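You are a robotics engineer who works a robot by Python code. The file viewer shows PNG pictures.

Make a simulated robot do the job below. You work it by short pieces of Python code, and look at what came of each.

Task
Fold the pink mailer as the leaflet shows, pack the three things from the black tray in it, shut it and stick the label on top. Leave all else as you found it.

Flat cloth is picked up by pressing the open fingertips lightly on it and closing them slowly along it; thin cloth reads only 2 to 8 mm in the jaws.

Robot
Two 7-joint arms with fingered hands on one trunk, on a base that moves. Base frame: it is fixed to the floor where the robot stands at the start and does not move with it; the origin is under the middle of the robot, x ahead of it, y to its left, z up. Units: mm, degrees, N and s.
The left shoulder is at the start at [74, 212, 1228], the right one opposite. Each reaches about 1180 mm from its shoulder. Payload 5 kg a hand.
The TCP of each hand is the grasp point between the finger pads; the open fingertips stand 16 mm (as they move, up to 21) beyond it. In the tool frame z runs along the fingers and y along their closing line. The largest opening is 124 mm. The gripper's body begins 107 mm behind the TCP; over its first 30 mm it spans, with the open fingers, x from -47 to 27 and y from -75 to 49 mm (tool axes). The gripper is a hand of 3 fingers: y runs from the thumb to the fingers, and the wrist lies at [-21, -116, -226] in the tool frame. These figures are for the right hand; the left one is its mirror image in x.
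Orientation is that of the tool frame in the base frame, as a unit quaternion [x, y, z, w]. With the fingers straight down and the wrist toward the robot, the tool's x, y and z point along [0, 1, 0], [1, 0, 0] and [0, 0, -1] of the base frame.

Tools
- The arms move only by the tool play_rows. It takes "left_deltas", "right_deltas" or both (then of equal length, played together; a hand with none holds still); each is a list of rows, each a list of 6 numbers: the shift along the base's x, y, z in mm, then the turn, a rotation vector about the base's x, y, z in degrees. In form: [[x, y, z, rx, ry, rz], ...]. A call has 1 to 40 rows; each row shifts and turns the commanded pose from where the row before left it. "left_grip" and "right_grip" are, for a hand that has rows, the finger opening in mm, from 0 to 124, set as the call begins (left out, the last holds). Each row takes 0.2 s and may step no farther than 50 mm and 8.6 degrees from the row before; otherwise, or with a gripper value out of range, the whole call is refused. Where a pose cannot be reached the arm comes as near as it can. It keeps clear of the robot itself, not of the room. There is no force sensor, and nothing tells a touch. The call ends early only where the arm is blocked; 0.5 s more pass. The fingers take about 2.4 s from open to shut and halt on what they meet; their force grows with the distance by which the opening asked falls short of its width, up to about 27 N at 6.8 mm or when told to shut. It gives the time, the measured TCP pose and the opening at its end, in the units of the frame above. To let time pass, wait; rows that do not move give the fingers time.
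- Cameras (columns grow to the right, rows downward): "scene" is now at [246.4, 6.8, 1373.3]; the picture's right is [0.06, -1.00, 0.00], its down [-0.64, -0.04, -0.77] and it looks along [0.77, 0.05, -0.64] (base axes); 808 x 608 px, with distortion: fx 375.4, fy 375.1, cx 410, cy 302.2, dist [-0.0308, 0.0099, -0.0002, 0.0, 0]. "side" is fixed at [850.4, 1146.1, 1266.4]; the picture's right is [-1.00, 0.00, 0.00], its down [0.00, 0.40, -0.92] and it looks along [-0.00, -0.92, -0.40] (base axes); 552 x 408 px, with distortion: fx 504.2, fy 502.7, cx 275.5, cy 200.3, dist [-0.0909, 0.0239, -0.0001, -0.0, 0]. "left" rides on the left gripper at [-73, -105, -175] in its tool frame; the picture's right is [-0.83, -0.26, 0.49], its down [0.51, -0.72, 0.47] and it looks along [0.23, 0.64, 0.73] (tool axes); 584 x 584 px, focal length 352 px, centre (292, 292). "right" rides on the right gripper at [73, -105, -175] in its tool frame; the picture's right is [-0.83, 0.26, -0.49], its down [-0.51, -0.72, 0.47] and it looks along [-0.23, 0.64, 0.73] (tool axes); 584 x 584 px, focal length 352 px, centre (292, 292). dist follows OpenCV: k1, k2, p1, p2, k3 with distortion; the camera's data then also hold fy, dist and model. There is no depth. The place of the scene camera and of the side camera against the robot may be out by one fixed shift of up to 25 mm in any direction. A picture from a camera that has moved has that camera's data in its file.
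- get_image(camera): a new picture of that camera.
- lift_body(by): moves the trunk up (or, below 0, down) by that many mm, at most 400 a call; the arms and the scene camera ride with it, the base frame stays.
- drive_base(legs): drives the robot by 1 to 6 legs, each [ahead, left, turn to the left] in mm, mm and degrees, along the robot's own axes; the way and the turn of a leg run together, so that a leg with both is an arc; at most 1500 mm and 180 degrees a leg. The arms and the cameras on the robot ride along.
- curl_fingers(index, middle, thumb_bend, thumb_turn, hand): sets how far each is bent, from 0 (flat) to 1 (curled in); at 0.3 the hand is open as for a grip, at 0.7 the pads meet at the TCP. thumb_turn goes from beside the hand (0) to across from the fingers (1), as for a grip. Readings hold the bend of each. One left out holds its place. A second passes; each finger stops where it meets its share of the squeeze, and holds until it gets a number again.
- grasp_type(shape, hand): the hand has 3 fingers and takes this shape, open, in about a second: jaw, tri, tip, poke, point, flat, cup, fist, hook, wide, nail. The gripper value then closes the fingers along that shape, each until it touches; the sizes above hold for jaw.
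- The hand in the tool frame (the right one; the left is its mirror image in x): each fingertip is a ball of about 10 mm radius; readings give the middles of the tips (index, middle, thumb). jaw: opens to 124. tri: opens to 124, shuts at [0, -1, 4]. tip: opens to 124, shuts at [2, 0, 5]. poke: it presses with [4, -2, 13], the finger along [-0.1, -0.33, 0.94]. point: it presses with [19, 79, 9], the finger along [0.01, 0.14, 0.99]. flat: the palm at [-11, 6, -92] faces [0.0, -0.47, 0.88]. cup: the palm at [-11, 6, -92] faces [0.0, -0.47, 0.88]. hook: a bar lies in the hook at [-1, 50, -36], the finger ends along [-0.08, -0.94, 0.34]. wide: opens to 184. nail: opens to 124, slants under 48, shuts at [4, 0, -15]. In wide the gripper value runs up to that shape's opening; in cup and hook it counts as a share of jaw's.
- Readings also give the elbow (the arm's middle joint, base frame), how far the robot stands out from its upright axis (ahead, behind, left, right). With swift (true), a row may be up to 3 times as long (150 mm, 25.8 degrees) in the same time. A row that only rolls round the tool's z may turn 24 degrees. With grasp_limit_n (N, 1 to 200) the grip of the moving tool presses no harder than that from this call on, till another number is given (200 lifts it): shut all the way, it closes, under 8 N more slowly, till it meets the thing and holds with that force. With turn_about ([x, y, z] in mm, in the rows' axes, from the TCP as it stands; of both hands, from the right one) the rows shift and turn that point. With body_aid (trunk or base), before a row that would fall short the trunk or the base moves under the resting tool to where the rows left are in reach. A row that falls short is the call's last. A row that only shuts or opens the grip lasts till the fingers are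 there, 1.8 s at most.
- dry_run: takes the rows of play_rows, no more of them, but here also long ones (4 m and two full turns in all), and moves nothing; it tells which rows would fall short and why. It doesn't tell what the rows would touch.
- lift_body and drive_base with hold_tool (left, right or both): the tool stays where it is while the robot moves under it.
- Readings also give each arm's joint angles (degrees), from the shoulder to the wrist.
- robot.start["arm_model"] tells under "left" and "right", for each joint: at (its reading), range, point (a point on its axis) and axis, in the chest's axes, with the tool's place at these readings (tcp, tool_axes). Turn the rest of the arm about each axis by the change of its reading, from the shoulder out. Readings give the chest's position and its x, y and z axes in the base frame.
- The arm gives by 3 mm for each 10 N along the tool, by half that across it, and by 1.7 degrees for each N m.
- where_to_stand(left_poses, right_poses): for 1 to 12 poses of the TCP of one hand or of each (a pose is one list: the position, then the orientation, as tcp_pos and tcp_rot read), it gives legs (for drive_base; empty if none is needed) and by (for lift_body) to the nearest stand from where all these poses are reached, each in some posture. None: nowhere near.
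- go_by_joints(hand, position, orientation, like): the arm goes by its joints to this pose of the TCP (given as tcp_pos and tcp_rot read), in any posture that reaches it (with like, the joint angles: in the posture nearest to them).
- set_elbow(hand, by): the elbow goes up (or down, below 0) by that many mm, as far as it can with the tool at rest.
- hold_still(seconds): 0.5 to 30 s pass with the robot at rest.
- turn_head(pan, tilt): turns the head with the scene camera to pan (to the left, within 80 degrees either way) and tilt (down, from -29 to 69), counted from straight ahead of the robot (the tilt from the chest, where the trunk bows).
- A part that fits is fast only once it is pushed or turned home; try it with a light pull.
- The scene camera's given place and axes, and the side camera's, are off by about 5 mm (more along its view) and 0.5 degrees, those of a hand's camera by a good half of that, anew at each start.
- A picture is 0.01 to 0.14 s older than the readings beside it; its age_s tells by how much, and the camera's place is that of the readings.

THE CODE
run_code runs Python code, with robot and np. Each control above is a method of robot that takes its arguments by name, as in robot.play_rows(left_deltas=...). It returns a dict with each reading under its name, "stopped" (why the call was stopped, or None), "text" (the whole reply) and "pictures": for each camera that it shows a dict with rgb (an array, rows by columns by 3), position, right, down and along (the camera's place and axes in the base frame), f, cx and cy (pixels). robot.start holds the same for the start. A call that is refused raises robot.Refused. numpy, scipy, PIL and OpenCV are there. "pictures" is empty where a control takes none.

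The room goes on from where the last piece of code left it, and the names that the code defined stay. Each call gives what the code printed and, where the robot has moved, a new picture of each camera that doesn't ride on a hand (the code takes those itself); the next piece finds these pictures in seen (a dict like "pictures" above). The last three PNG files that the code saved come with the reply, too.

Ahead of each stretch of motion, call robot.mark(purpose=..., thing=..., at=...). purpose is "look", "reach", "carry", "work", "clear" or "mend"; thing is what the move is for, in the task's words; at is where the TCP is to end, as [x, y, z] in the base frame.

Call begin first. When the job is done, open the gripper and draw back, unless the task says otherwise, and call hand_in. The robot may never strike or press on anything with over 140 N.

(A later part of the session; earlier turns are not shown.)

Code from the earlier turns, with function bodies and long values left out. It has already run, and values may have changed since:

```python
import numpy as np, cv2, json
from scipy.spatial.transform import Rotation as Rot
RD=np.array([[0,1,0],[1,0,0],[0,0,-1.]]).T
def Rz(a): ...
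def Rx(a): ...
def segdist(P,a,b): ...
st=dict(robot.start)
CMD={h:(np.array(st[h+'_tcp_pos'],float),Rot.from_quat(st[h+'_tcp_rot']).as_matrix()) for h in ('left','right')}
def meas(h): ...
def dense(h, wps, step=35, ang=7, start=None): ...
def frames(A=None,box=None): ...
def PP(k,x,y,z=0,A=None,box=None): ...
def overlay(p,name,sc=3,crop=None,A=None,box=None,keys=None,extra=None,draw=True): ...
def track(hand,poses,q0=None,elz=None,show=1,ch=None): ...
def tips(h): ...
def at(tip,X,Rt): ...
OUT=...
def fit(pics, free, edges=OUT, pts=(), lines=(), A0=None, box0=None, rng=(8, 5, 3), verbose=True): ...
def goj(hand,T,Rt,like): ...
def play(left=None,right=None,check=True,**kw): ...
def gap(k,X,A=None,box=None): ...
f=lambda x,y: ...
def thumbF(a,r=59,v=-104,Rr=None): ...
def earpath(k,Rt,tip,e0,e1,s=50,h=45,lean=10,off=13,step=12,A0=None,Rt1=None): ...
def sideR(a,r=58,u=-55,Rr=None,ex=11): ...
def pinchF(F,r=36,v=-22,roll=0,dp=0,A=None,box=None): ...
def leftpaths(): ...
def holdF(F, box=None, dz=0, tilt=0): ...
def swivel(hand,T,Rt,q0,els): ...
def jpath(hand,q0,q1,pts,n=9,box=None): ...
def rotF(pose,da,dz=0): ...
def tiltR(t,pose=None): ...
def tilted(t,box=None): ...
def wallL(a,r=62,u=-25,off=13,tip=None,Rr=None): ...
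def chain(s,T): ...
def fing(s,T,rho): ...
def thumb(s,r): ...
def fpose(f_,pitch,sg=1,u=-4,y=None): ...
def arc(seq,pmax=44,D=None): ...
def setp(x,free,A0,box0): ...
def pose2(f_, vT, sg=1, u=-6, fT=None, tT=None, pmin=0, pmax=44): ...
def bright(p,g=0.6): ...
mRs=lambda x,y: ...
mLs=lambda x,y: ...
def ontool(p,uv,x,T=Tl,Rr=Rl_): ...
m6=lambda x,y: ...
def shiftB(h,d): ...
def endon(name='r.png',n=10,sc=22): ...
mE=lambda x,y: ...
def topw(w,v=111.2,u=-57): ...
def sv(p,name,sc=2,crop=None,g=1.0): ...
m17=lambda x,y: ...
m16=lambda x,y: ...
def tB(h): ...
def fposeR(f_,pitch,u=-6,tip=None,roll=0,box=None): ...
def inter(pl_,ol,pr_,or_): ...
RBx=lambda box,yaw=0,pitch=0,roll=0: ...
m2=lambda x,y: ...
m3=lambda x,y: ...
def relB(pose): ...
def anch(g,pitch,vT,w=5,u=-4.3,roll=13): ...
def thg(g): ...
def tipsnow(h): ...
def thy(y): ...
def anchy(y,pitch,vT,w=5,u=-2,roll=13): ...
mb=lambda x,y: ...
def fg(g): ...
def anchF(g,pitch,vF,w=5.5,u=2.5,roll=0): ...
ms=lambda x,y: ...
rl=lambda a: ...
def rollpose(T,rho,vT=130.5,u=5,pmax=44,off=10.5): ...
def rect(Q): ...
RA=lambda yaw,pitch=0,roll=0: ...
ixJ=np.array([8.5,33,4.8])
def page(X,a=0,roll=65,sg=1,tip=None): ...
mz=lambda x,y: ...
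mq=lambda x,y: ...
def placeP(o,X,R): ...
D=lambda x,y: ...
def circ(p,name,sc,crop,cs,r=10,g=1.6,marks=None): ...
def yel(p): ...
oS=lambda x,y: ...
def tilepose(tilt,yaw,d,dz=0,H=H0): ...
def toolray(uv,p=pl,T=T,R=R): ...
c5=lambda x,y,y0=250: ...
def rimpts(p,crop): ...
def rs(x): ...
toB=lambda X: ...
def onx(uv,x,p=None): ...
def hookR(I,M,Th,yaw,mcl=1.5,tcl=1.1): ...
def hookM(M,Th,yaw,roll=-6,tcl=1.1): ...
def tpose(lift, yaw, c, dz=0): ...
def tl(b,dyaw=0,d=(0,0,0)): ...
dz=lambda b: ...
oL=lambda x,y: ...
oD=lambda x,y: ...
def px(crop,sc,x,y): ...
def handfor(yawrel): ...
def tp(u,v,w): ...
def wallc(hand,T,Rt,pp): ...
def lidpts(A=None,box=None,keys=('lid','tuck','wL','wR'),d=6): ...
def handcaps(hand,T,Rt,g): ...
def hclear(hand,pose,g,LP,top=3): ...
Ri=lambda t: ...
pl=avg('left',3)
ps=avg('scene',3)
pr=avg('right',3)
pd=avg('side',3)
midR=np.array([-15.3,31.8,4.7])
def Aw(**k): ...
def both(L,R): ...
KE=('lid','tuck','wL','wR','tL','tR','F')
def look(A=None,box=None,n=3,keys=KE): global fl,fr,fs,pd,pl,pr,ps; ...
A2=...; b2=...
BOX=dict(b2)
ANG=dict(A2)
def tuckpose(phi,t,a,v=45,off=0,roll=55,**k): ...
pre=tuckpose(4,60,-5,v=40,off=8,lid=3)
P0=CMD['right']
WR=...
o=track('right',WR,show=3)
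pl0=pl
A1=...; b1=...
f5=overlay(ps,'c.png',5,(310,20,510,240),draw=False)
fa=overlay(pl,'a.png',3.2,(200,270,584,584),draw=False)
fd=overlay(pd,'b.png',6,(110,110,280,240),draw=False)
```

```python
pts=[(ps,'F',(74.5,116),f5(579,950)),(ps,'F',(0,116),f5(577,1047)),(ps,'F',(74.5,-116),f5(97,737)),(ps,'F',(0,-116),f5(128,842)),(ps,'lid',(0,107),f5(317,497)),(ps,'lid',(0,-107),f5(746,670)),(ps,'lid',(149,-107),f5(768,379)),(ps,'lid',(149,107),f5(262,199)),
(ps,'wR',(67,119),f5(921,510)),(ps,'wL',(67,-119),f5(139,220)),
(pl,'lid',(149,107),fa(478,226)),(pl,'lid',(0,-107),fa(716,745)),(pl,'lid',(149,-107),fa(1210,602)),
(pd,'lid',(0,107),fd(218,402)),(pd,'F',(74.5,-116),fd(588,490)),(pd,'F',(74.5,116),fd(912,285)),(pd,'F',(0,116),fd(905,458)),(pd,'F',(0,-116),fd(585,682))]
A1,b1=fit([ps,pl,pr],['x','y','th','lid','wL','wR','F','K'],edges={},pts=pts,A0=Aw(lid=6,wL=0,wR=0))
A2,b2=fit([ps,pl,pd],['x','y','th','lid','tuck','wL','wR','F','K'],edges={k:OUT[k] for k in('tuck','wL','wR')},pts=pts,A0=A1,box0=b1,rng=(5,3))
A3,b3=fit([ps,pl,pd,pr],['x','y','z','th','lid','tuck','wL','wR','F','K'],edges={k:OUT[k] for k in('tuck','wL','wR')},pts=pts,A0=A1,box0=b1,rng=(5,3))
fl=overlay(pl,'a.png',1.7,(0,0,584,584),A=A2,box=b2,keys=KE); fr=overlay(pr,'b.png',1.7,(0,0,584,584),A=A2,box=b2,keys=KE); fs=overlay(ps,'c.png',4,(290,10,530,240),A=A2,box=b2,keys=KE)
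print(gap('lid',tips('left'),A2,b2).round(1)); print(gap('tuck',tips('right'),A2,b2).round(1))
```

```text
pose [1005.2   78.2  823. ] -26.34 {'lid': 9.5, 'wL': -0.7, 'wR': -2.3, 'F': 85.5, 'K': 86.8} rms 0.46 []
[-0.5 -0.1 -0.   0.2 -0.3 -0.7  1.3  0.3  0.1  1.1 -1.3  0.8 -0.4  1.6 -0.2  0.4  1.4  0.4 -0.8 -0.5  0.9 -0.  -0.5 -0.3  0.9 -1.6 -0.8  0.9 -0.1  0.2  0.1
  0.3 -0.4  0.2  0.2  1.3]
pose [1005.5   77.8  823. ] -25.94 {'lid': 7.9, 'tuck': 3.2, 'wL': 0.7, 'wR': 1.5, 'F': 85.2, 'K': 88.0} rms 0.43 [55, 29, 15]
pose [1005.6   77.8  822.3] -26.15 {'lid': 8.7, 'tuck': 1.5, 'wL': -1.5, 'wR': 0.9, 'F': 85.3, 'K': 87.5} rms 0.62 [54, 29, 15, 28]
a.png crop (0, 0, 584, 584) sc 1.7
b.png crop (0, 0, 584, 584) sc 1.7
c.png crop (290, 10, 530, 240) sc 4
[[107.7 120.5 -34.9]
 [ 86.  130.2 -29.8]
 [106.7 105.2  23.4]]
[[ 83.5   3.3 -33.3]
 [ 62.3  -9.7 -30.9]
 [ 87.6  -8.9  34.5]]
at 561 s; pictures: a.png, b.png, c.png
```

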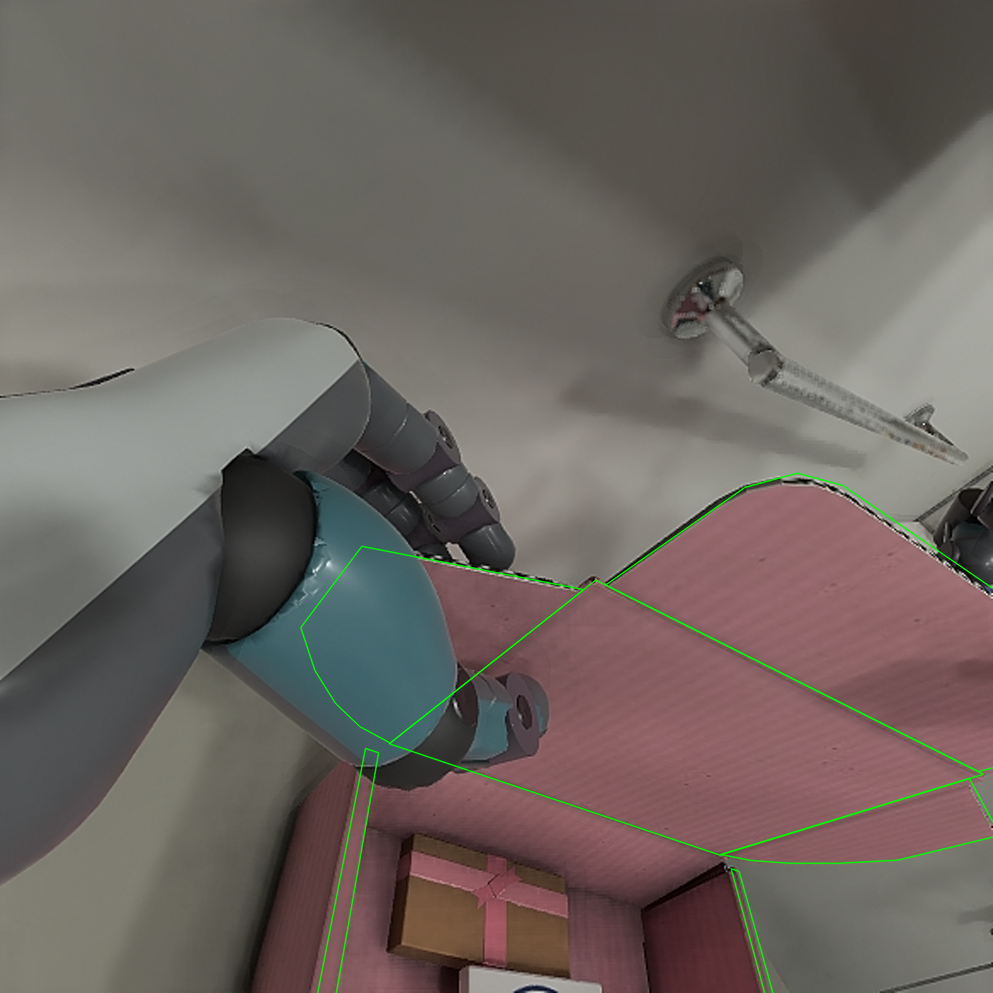

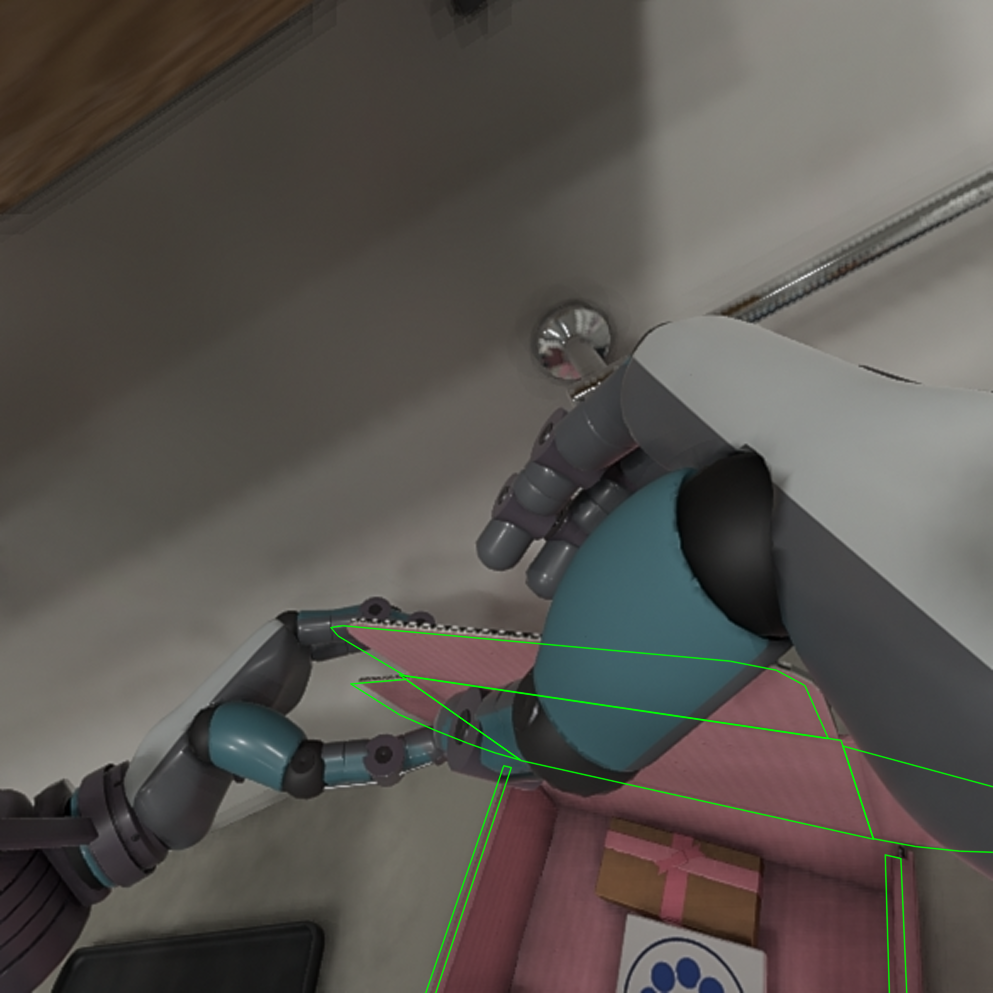

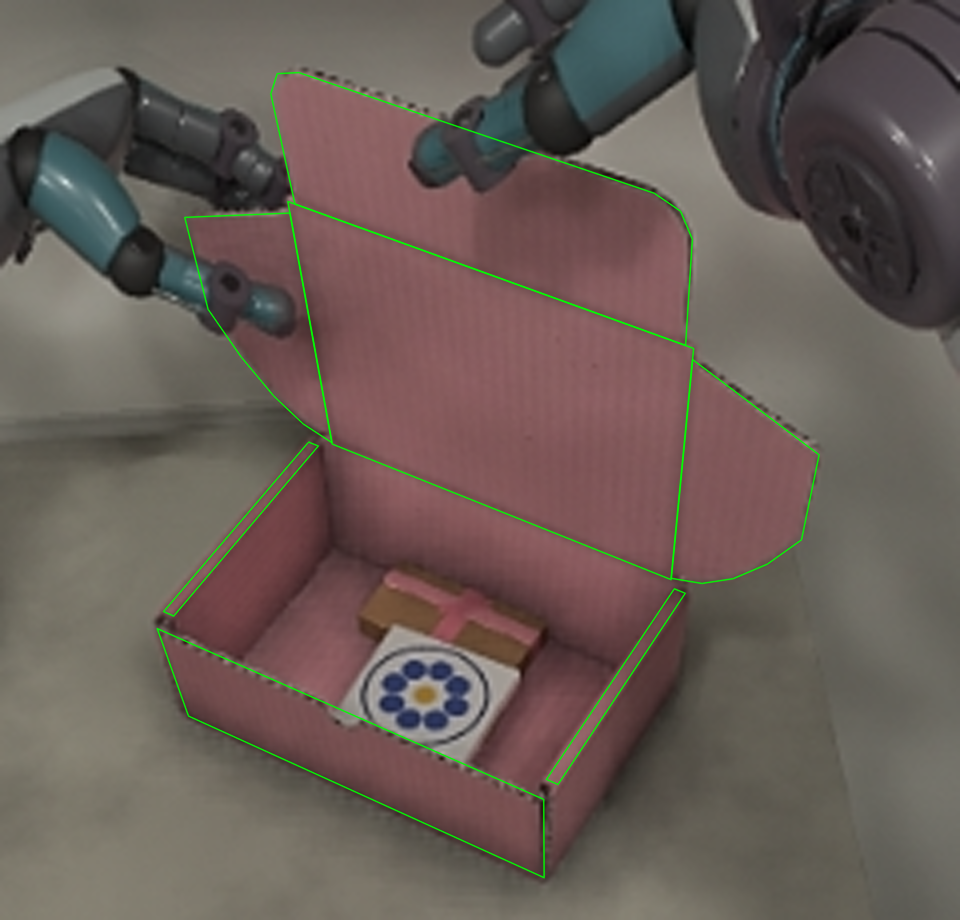

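```python
BOX=dict(b2); BOX['C']=b2['C'].copy(); ANG=dict(A2)
def lidR(A=None,box=None):
    # rotation taking the upright-lid box frame to the present lid lean
    f=frames(A,box)['lid'][:3,:3]; return np.c_[-f[:,2],f[:,1],f[:,0]]
def lpage(X,a,roll,sg,tip,A=None,box=None):
    Rt=lidR(A,box)@Rz(-a*sg)@Rx(roll*sg)@RD; return at(tip,X,Rt)
print(lidR().round(2))
pin=np.array([0,0,4.5])
for th in (-26,-14):
    bx=dict(BOX); bx['th']=th; print('box',th)
    Ps=[lpage(PP('lid',105,92,0,None,bx),a,65,-1,pin,None,bx) for a in (19,10,0)]
    Ps+=[lpage(PP('wL',40,-92,0,Aw(wL=p),bx),p,65,-1,pin,None,bx) for p in (0,25,55)]
    track('left',Ps)
    Ps=[lpage(PP('wR',40,92,0,Aw(wR=p),bx),p,65,1,pin,None,bx) for p in (0,25,55)]
    track('right',Ps)
```

```text
[[ 0.9  0.4 -0.1]
 [-0.4  0.9  0. ]
 [ 0.1  0.   1. ]]
box -26
0 [1108.  134. 1004.] [ 74.  44. -89.  72.  -3.  26. 144.] 0.0 [ 640.  538. 1224.] {'leaf': (61, 'fore')}
1 [1109.  134. 1004.] [ 76.  40. -91.  63.  -7.  39. 146.] 0.0 [ 663.  513. 1228.] {'leaf': (73, 'upper'), 'shelf': (118, 'bulb')}
2 [1109.  134. 1004.] [ 77.  35. -92.  52. -10.  54. 145.] 0.0 [ 691.  474. 1228.] {'leaf': (72, 'upper'), 'shelf': (102, 'bulb')}
3 [1135.  183.  991.] [ 77.  30. -91.  36.  -9.  64. 143.] 0.0 [ 706.  440. 1219.] {'leaf': (63, 'upper'), 'shelf': (105, 'bulb')}
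4 [1116.  187.  989.] [ 71.  47. -87.  72.   1.  24. 141.] 0.0 [ 618.  556. 1215.] {'leaf': (44, 'fore')}
5 [1094.  182.  987.] [ 53.  50. -69.  95. -22. -20. 163.] 0.0 [ 545.  579. 1150.] {'leaf': (-34, 'bulb')}
0 [1002.  -89.  991.] [ 23.  39. -32. 110.  10. -29. 102.] 0.0 [ 436. -479. 1013.] {}
1 [987. -77. 989.] [ 20.  31. -38. 115. -28. -55. 133.] 0.0 [ 426. -418.  969.] {}
2 [978. -56. 987.] [ 27.  18. -49. 109. -48. -89. 148.] 0.0 [ 477. -313.  943.] {'disp': (97, 'wrist')}
box -14
0 [1094.  155. 1004.] [ 66.  50. -81.  84.  -4.   9. 144.] 0.0 [ 593.  573. 1203.] {'leaf': (28, 'fore')}
1 [1095.  155. 1004.] [ 70.  48. -85.  77.  -9.  21. 147.] 0.0 [ 614.  561. 1216.] {'leaf': (47, 'fore')}
2 [1095.  154. 1004.] [ 73.  44. -86.  68. -12.  36. 149.] 0.0 [ 639.  538. 1221.] {'leaf': (62, 'fore')}
3 [1110.  207.  991.] [ 72.  43. -86.  60. -11.  43. 146.] 0.0 [ 640.  534. 1216.] {'leaf': (58, 'fore')}
4 [1091.  208.  989.] [ 59.  53. -73.  85.  -6.   7. 144.] 0.0 [ 556.  591. 1183.] {'leaf': (0, 'fore')}
5 [1071.  198.  987.] [ 49.  51. -68. 102. -23. -38. 165.] 0.0 [ 527.  584. 1140.] {'leaf': (-69, 'bulb')}
0 [1037.  -86.  991.] [ 37.  45. -46. 100.  40. -16.  81.] 0.0 [ 501. -513. 1077.] {}
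1 [1020.  -77.  989.] [ 24.  35. -37. 110. -14. -40. 126.] 0.0 [ 449. -448.  995.] {}
2 [1007.  -59.  987.] [ 28.  24. -47. 110. -40. -76. 146.] 0.0 [ 480. -361.  962.] {}
at 561 s; pictures: none, as the robot has not moved
```

```python
for roll in (65,55):
  for elz in (1250,1290):
    print(roll,elz)
    Ps=[lpage(PP('lid',105,92,0),a,roll,-1,pin) for a in (10,0)]
    Ps+=[lpage(PP('wL',40,-92,0,Aw(wL=p)),p,roll,-1,pin) for p in (0,25,40,55)]
    Ps+=[lpage(PP('wL',42,-98,-11.5,Aw(wL=97,lid=l)),50,roll,-1,ixJ*[-1,1,1]) for l in (8,40)]
    track('left',Ps,elz=elz)
```

```text
65 1250
0 [1109.  134. 1004.] [ 78.  40. -96.  63.  -1.  39. 142.] 0.0 [ 668.  513. 1241.] {'leaf': (85, 'upper'), 'shelf': (112, 'bulb')}
1 [1109.  134. 1004.] [ 79.  35. -95.  52.  -6.  53. 143.] 0.1 [ 694.  474. 1237.] {'leaf': (81, 'upper'), 'shelf': (98, 'bulb')}
2 [1135.  183.  991.] [  80.   30. -101.   36.    0.   64.  140.] 0.1 [ 712.  439. 1234.] {'leaf': (79, 'upper'), 'shelf': (98, 'bulb')}
3 [1116.  187.  989.] [  92.   42. -126.   72.   54.   32.  107.] 0.1 [ 673.  532. 1318.] {'leaf': (106, 'bulb'), 'shelf': (109, 'bulb')}
4 [1105.  186.  988.] [  86.   49. -114.   85.   94.   20.   65.] 0.0 [ 630.  572. 1290.] {'leaf': (51, 'bulb')}
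5 [1094.  182.  987.] [  81.   51. -108.   95.  139.   31.   21.] 0.0 [ 613.  581. 1267.] {'leaf': (13, 'bulb')}
6 [1046.  162.  982.] [  79.   53. -108.  100.  134.   30.   21.] 0.0 [ 596.  595. 1264.] {'leaf': (-9, 'bulb')}
7 [1009.  180.  940.] [  79.   54. -114.  101.  126.   34.   29.] 0.0 [ 586.  602. 1260.] {'leaf': (-44, 'bulb')}
65 1290
0 [1109.  134. 1004.] [  84.   39. -106.   63.   11.   39.  135.] 0.0 [ 680.  509. 1268.] {'leaf': (109, 'fore'), 'shelf': (100, 'bulb')}
1 [1109.  134. 1004.] [  84.   34. -109.   52.    7.   53.  137.] 0.1 [ 706.  468. 1266.] {'leaf': (111, 'upper'), 'shelf': (83, 'bulb')}
2 [1135.  183.  991.] [  85.   28. -118.   36.   17.   65.  134.] 0.1 [ 724.  431. 1258.] {'leaf': (106, 'upper'), 'shelf': (86, 'bulb')}
3 [1116.  187.  989.] [ 101.   35. -145.   72.   73.   41.  100.] 0.1 [ 706.  493. 1366.] {'shelf': (85, 'bulb')}
4 [1105.  186.  988.] [  98.   43. -136.   85.  102.   31.   68.] 0.1 [ 670.  540. 1351.] {'leaf': (80, 'bulb')}
5 [1094.  182.  987.] [  92.   47. -125.   95.  137.   37.   33.] 0.0 [ 647.  562. 1319.] {'leaf': (38, 'bulb')}
6 [1046.  162.  982.] [  90.   50. -124.  100.  132.   36.   32.] 0.0 [ 628.  579. 1311.] {'leaf': (12, 'bulb')}
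7 [1009.  180.  940.] [  89.   51. -128.  101.  126.   41.   36.] 0.0 [ 620.  584. 1300.] {'leaf': (-24, 'bulb')}
55 1250
0 [1109.  134. 1004.] [ 79.  42. -92.  69. -21.  31. 154.] 0.0 [ 660.  527. 1250.] {'leaf': (95, 'upper'), 'shelf': (92, 'bulb')}
1 [1109.  134. 1004.] [ 79.  38. -90.  59. -23.  46. 150.] 0.0 [ 681.  496. 1243.] {'leaf': (87, 'upper'), 'shelf': (80, 'bulb')}
2 [1134.  183.  992.] [ 80.  35. -93.  47. -17.  54. 144.] 0.0 [ 695.  475. 1243.] {'leaf': (87, 'upper'), 'shelf': (79, 'bulb')}
3 [1116.  187.  990.] [  85.   47. -106.   77.   13.   16.  132.] 0.1 [ 640.  561. 1286.] {'leaf': (94, 'bulb'), 'shelf': (109, 'bulb')}
4 [1105.  186.  989.] [ 76.  52. -95.  89. -18.  -6. 163.] 0.0 [ 601.  587. 1252.] {'leaf': (43, 'bulb')}
5 [1094.  182.  988.] [ 76.  52. -97.  98. -13. -29. 165.] 0.0 [ 599.  588. 1251.] {'leaf': (19, 'bulb')}
6 [1046.  162.  983.] [  77.   55. -100.  103.  -18.  -28.  167.] 0.0 [ 585.  601. 1259.] {'leaf': (2, 'bulb')}
7 [1009.  180.  941.] [ 70.  57. -98. 104. -27. -28. 172.] 0.0 [ 556.  614. 1234.] {'leaf': (-44, 'bulb')}
55 1290
0 [1109.  134. 1004.] [  85.   42. -103.   69.   -6.   30.  144.] 0.0 [ 671.  524. 1280.] {'shelf': (81, 'bulb')}
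1 [1109.  134. 1004.] [  85.   37. -103.   59.   -9.   44.  143.] 0.0 [ 693.  493. 1276.] {'shelf': (66, 'bulb')}
2 [1134.  183.  992.] [  86.   34. -108.   47.   -1.   53.  137.] 0.0 [ 708.  470. 1275.] {'shelf': (64, 'bulb')}
3 [1116.  187.  990.] [  96.   44. -126.   77.   48.   21.  106.] 0.1 [ 667.  542. 1340.] {'leaf': (117, 'bulb'), 'shelf': (89, 'bulb')}
4 [1105.  186.  989.] [ 78.  52. -97.  89. -26.  -7. 172.] 0.1 [ 605.  586. 1259.] {'leaf': (46, 'bulb')}
5 [1094.  182.  988.] [  82.   52. -105.   98.  -16.  -30.  172.] 0.0 [ 611.  585. 1274.] {'leaf': (30, 'bulb')}
6 [1046.  162.  983.] [  80.   54. -105.  103.  -20.  -29.  172.] 0.0 [ 594.  599. 1273.] {'leaf': (9, 'bulb')}
7 [1009.  180.  941.] [ 70.  57. -98. 104. -27. -28. 172.] 0.1 [ 556.  614. 1234.] {'leaf': (-44, 'bulb')}
at 561 s; pictures: none, as the robot has not moved
```

```python
fb=overlay(pl0,'b.png',3.2,(200,270,584,584),draw=False)
g5=lambda x,y:px((310,20),5,x,y)
pts0=[(ps,'F',(74.5,116),g5(596,940)),(ps,'F',(0,116),g5(591,1040)),(ps,'F',(74.5,-116),g5(106,738)),(ps,'F',(0,-116),g5(136,845)),(ps,'lid',(0,107),g5(312,497)),(ps,'lid',(0,-107),g5(745,662)),(ps,'lid',(149,-107),g5(746,416)),(ps,'lid',(149,107),g5(229,240)),(pl0,'lid',(149,107),fl(590,641)),(pl0,'lid',(0,-107),fl(716,846))]
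Aa,ba=fit([pl0],['x','y','th','lid','tuck','wL','wR','K'],edges={k:OUT[k] for k in('tuck','wL','wR')},pts=pts0,A0=Aw(lid=16),box0=dict(BOX,th=-24,C=np.array([1008,76,823.])),rng=(8,5,3))
ptsn=[p for p in pts if p[0] is not pd and p[1] not in('wL','wR')]
Ab,bb=fit([pl],['x','y','th','lid','tuck','wL','wR','K'],edges={k:OUT[k] for k in('tuck','wL','wR')},pts=ptsn,rng=(5,3))
overlay(pl0,'a.png',3.2,(200,270,584,584),A=Aa,box=ba,keys=KE)
print(gap('lid',tips('left'),Aa,ba).round(1))
```

```text
b.png crop (200, 270, 584, 584) sc 3.2
pose [1008.2   76.5  823. ] -24.43 {'lid': 17.4, 'tuck': 5.0, 'wL': 3.9, 'wR': -1.1, 'K': 87.5} rms 0.24 [23]
pose [1005.3   78.7  823. ] -26.27 {'lid': 9.6, 'tuck': 6.6, 'wL': 4.2, 'wR': 1.2, 'K': 86.7} rms 0.28 [28]
a.png crop (200, 270, 584, 584) sc 3.2
[[100.9 117.9 -51. ]
 [ 80.3 127.6 -42.9]
 [109.3 104.    7. ]]
at 561 s; pictures: b.png, a.png
```

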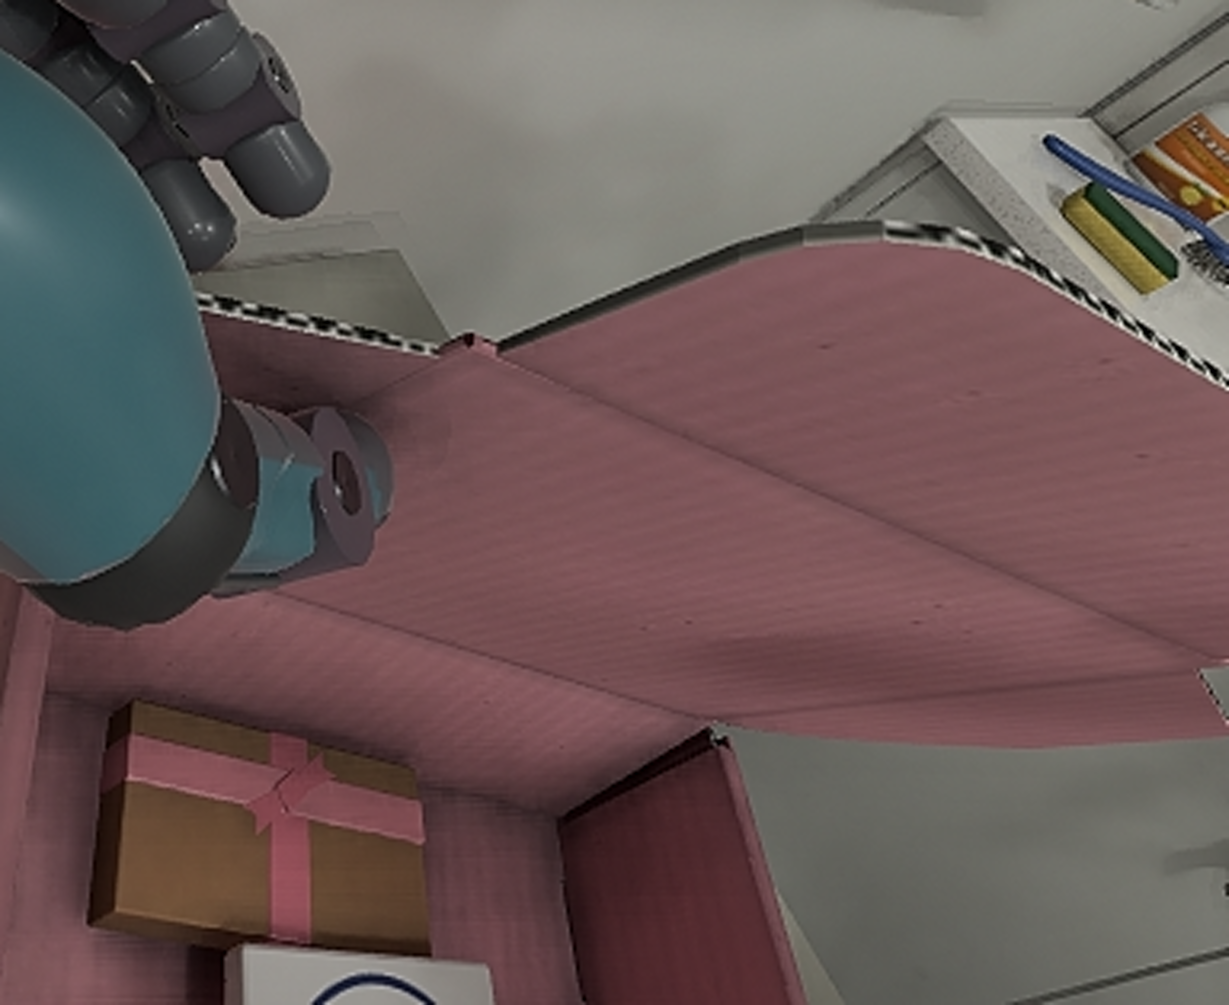

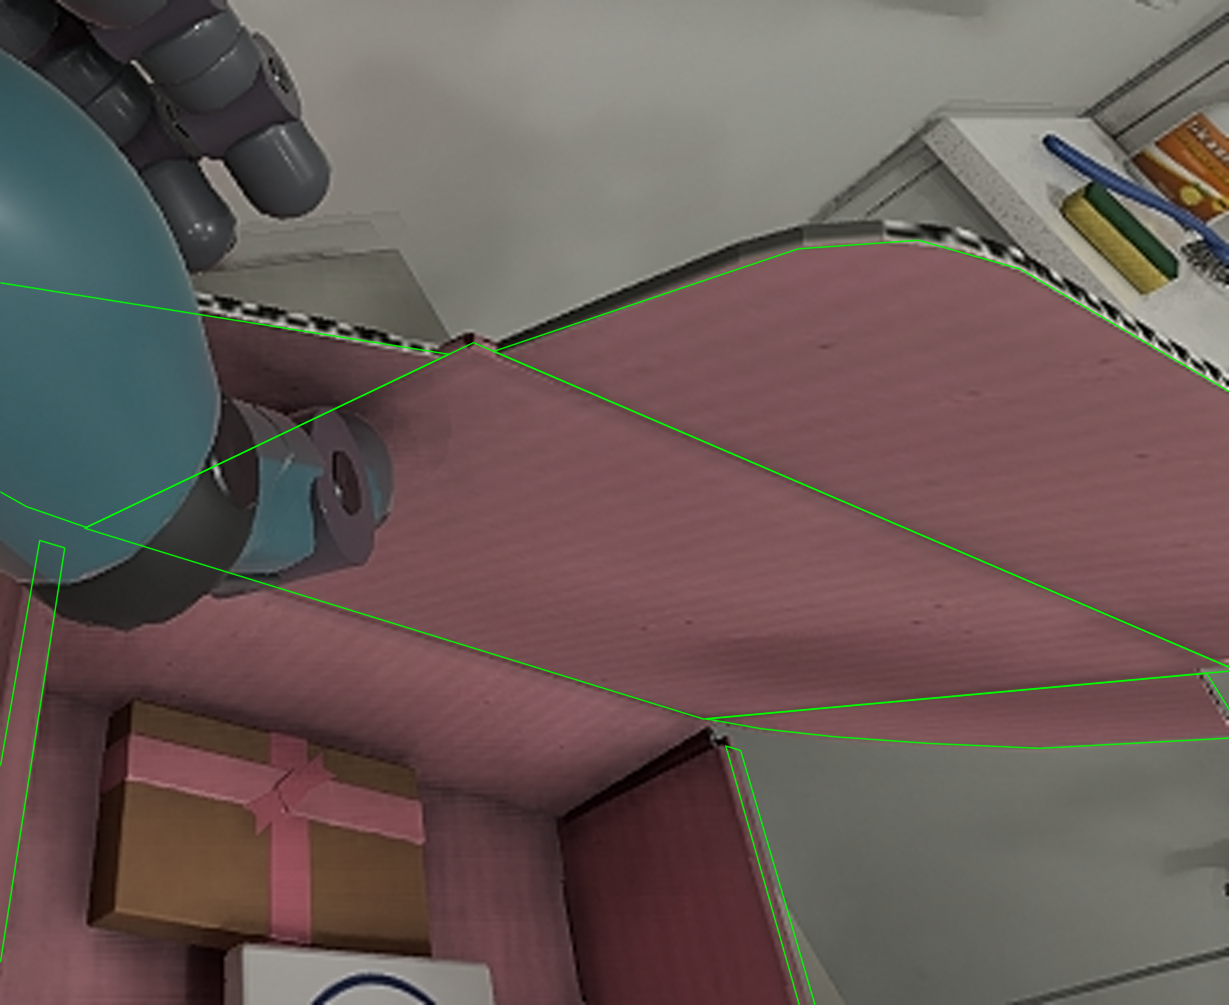

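```python
def hh(PL,gl,PR,gr):
    o=[]
    for n1,a,b,r in handcaps('left',PL[0],PL[1],gl):
        P=np.linspace(a,b,8)
        for n2,c,d,r2 in handcaps('right',PR[0],PR[1],gr): o.append((round(float(segdist(P,c,d).min()-r-r2)),n1,n2))
    return min(o)
Pb=at(thg(40)+[0,0.3,0],PP('lid',123,98,12.5),CMD['left'][1])
PH=np.r_[3,7,12,18,25,np.arange(33,122,8.)]
def tk(p,off=0): return tuckpose(p,np.interp(p,[3,25,121],[61,52,34]),np.interp(p,[3,40,121],[-5,-2,22]),v=76,off=off,roll=55)
TK=[tk(p) for p in PH]
for p,P in list(zip(PH,TK))[::2]:
    L=lidpts(Aw(tuck=p),keys=('lid','tuck','wR'),d=4)
    print(p,relB(P)[0],[c for c in hclear('right',P,44,L,6) if not(c[1]=='mid3' and c[2]=='tuck')][:2],hclear('left',Pb,40,{'tuck':L['tuck']},1),hh(Pb,40,P,44))
pre=tk(3,6)
WR=dense('right',[(pre[0]+[0,-8,3],pre[1],24),(pre[0],pre[1],9)])
LP=lidpts(keys=('lid','tuck','wL','wR'),d=4)
print([hclear('right',p,44,LP,1)[0][:2] for p in WR]); print(hclear('left',Pb,40,LP,4))
o=track('right',WR+TK,show=4); ol=track('left',[Pb])
print(inter(Pb,ol[-1],TK[-1],o[-1]))
```

```text
3.0 [ 34.5  78.1 300. ] [(6.1, 'ix3', 'tuck'), (8.9, 'mid2', 'tuck')] [(15.6, 'th3', 'tuck')] (69, 'th2', 'mid3')
12.0 [ 25.9  78.5 296. ] [(6.6, 'ix3', 'tuck'), (9.9, 'mid2', 'tuck')] [(15.6, 'th3', 'tuck')] (64, 'th2', 'mid3')
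25.0 [ 15.8  79.1 288.5] [(9.4, 'ix3', 'tuck'), (11.5, 'mid2', 'tuck')] [(15.6, 'th3', 'tuck')] (56, 'th2', 'mid3')
41.0 [  4.8  80.  279.8] [(12.5, 'mid2', 'tuck'), (14.0, 'ix3', 'tuck')] [(15.6, 'th3', 'tuck')] (49, 'th2', 'mid3')
57.0 [ -2.6  82.6 269.2] [(12.2, 'mid2', 'tuck'), (17.8, 'ix3', 'tuck')] [(14.9, 'th2', 'tuck')] (41, 'th2', 'mid3')
73.0 [ -6.2  85.2 257.5] [(11.5, 'mid2', 'tuck'), (19.6, 'ix3', 'tuck')] [(11.0, 'th2', 'tuck')] (35, 'th2', 'mid3')
89.0 [ -6.3  87.7 246. ] [(10.6, 'mid2', 'tuck'), (19.3, 'ix3', 'tuck')] [(6.3, 'th2', 'tuck')] (29, 'th2', 'mid3')
105.0 [ -3.   90.1 235.5] [(9.6, 'mid2', 'tuck'), (16.9, 'ix3', 'tuck')] [(2.4, 'th2', 'tuck')] (22, 'th3', 'mid3')
121.0 [  2.8  92.5 226.7] [(8.7, 'mid2', 'tuck'), (12.7, 'ix3', 'tuck')] [(-3.1, 'th3', 'tuck')] (16, 'th2', 'ix3')
[(17.8, 'mid3'), (15.2, 'mid3'), (12.7, 'mid3'), (10.1, 'mid3'), (6.2, 'mid3')]
[(0.9, 'th3', 'lid'), (3.7, 'th3', 'wL'), (10.5, 'th2', 'wL'), (13.0, 'th2', 'lid')]
0 [1057.   67. 1128.] [ 48.  27. -42. 108.  23. -57.  95.] 0.0 [ 608. -385. 1056.] {'shelf': (95, 'palm'), 'rail': (76, 'fing')}
4 [1076.  130. 1124.] [ 53.  21. -47. 102.  19. -60.  98.] 0.0 [ 645. -336. 1068.] {'shelf': (69, 'cam'), 'rail': (98, 'fing')}
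8 [1059.  140. 1116.] [ 52.  21. -49. 104.  16. -61. 102.] 0.0 [ 640. -335. 1062.] {'shelf': (87, 'cam'), 'rail': (116, 'fing')}
12 [1042.  151. 1098.] [ 51.  20. -52. 106.   8. -65. 109.] 0.0 [ 634. -328. 1053.] {'shelf': (110, 'cam')}
16 [1037.  159. 1075.] [ 50.  17. -57. 106.  -2. -72. 120.] 0.0 [ 635. -306. 1046.] {}
20 [1045.  160. 1054.] [ 51.  14. -60. 102. -10. -79. 129.] 0.0 [ 640. -279. 1043.] {}
21 [1048.  160. 1050.] [ 51.  13. -61. 101. -11. -81. 130.] 0.0 [ 642. -272. 1043.] {}
0 [1128.  142. 1020.] [ 80.  43. -96.  70.  -9.  27. 157.] 0.0 [ 659.  531. 1258.] {'leaf': (100, 'fore'), 'shelf': (93, 'bulb')}
(10, 'thumb', 'fing')
at 561 s; pictures: none, as the robot has not moved
```

```python
Pb=at(thg(40)+[0,0.3,0],PP('lid',118,98,11.5),CMD['left'][1])
def tk(p,off=0): return tuckpose(p,np.interp(p,[3,25,121],[61,52,34]),np.interp(p,[3,40,121],[-5,-2,22]),v=74,off=off,roll=55)
PH=np.r_[3,7,12,18,25,np.arange(33,118,8.)]
TK=[tk(p) for p in PH]; pre=tk(3,6)
WR=dense('right',[(pre[0]+[0,-8,3],pre[1],24),(pre[0],pre[1],9)])
WLb=dense('left',[(Pb[0],Pb[1],5)])
L_,R_=both(WLb,WR)
robot.mark(purpose='reach',thing='lid and its tuck flap',at=list(map(float,pre[0])))
r=play(left=L_,right=R_)
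robot.mark(purpose='work',thing='fold the tuck flap in',at=list(map(float,TK[-1][0])))
r=play(right=TK[:6])
look(Aw(tuck=33))
```

```text
left tcp [1126.3  142.9 1016.3] err [-2.9  1.2  0.8] [ 0.  -0.1 -0.1] grip 40.4 elbow [662.2, 532.7, 1259.7] q [80.1, 42.6, -96.2, 69.2, -7.9, 27.1, 155.6]
right tcp [1072.7  126.  1125.4] err [-2.4 -2.6  1.5] [ 0.3  0.1 -0.1] grip 53.9 elbow [635.4, -325.7, 1052.5] q [50.4, 19.3, -44.2, 102.7, 18.9, -60.7, 95.3]
right tcp [1048.2  142.3 1107.7] err [-0.  -0.9  0.2] [ 0.1 -0.2  0.1] grip 53.9 elbow [620.5, -315.2, 1034.6] q [47.5, 18.0, -45.4, 105.9, 12.2, -63.1, 99.3]
a.png crop (0, 0, 584, 584) sc 1.7
b.png crop (0, 0, 584, 584) sc 1.7
c.png crop (290, 10, 530, 240) sc 4
at 564 s; pictures: scene, side, a.png, b.png, c.png
```

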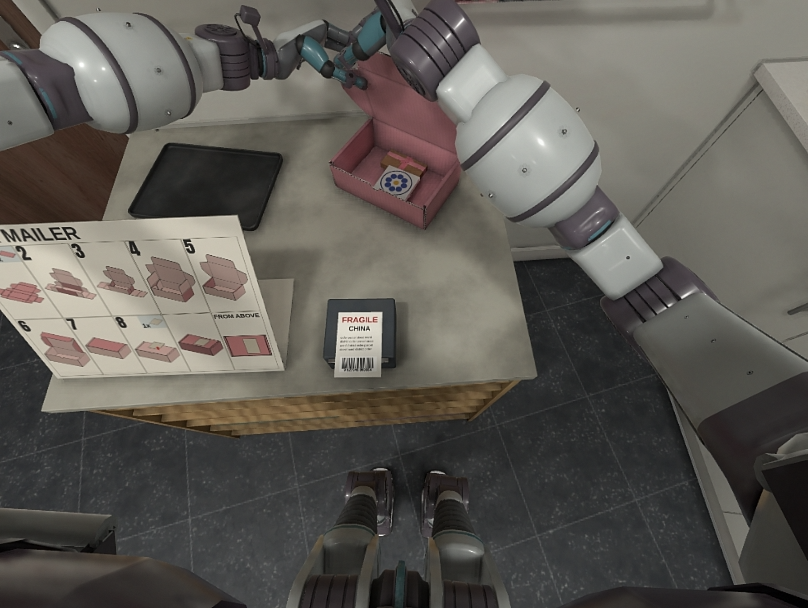

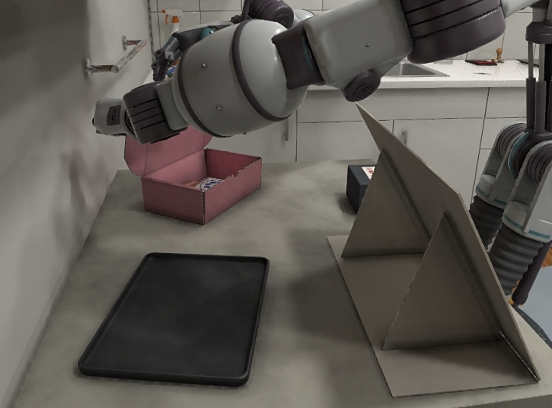

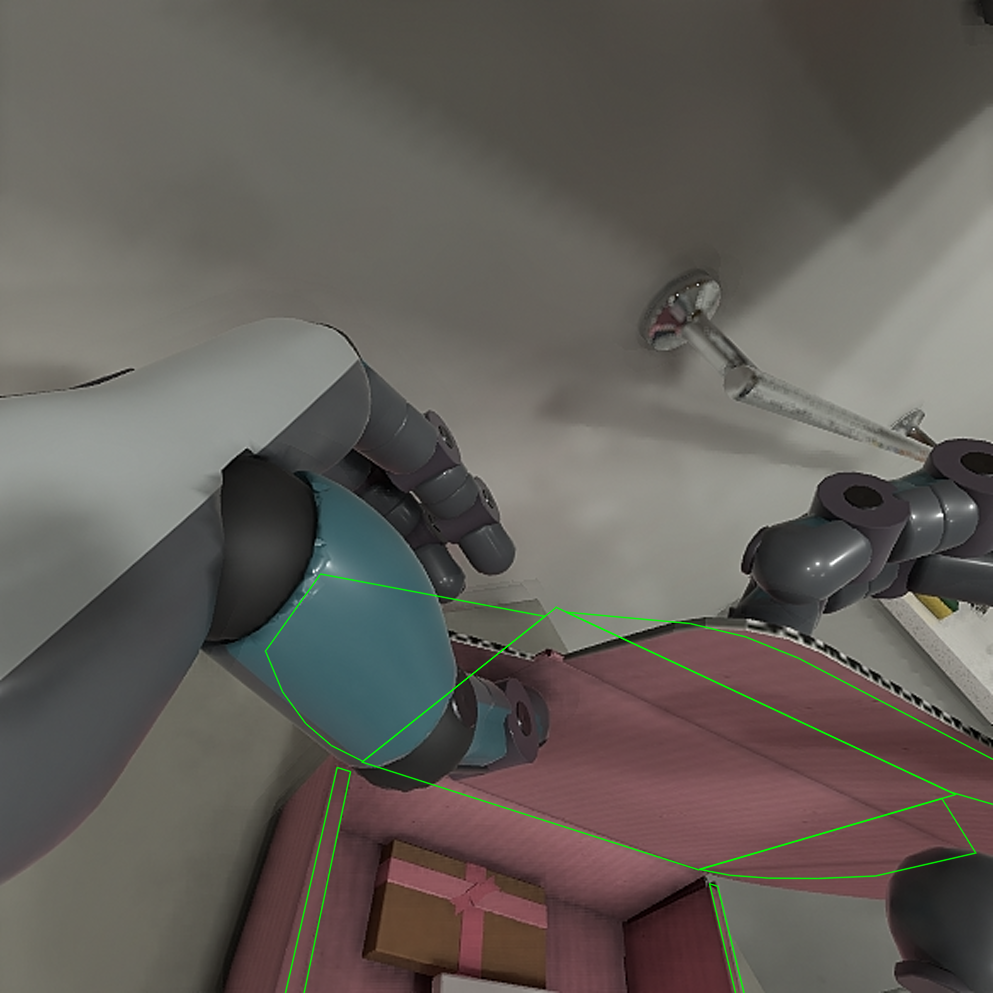

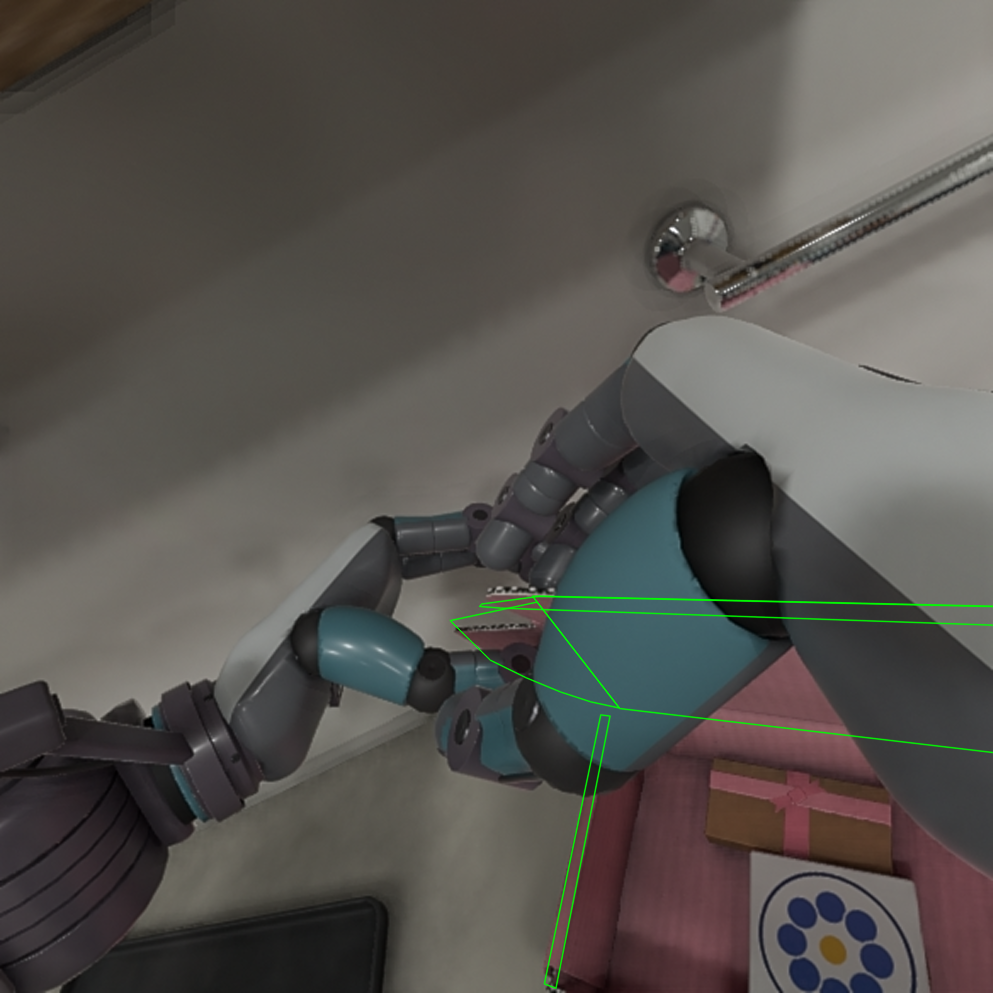

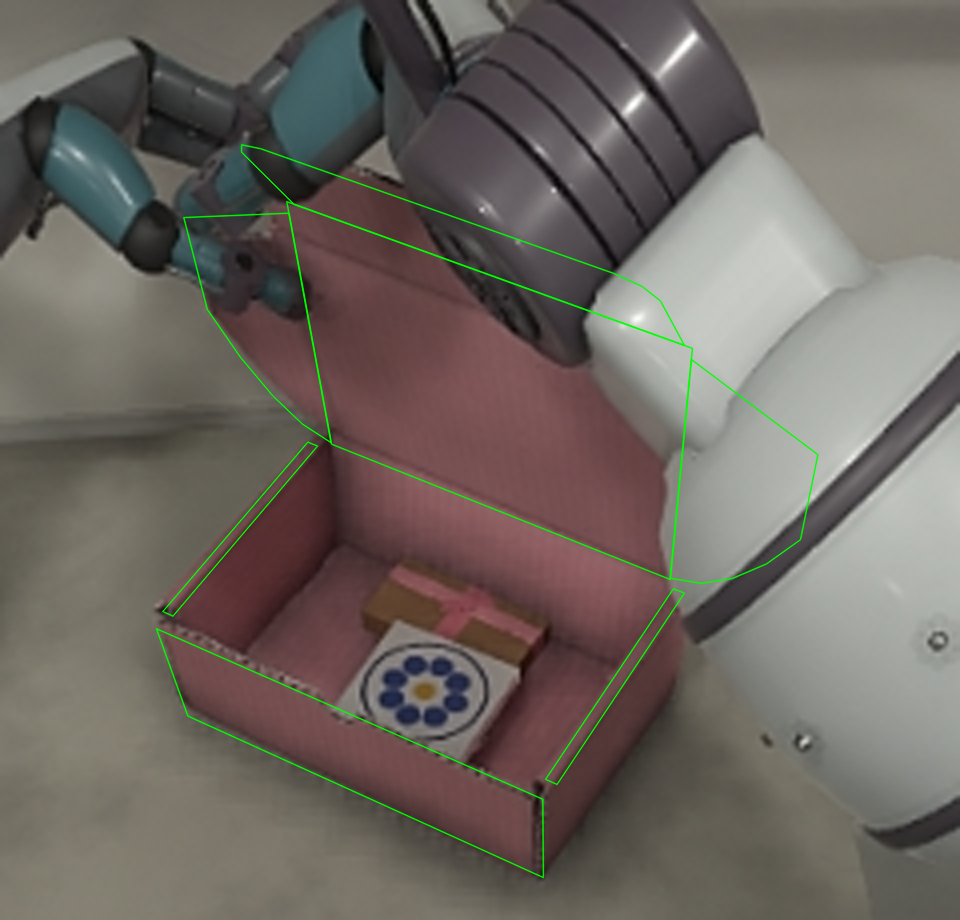

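```python
fa=overlay(pl,'a.png',3.2,(200,270,584,584),draw=False)
f5=overlay(ps,'c.png',5,(310,20,510,240),draw=False)
fb=overlay(pr,'b.png',5,(230,270,400,460),draw=False)
print(st['left_fingertips'],st['right_fingertips'],st['left_grip_width'])
```

```text
a.png crop (200, 270, 584, 584) sc 3.2
c.png crop (310, 20, 510, 240) sc 5
b.png crop (230, 270, 400, 460) sc 5
[[-7.8, 28.7, 4.7], [16.4, 29.2, 4.9], [1.2, -34.6, 4.3]] [[8.6, 31.2, 5.1], [-17.4, 31.1, 4.6], [0.2, -37.3, 4.0]] 40.4
at 564 s; pictures: a.png, c.png, b.png
```

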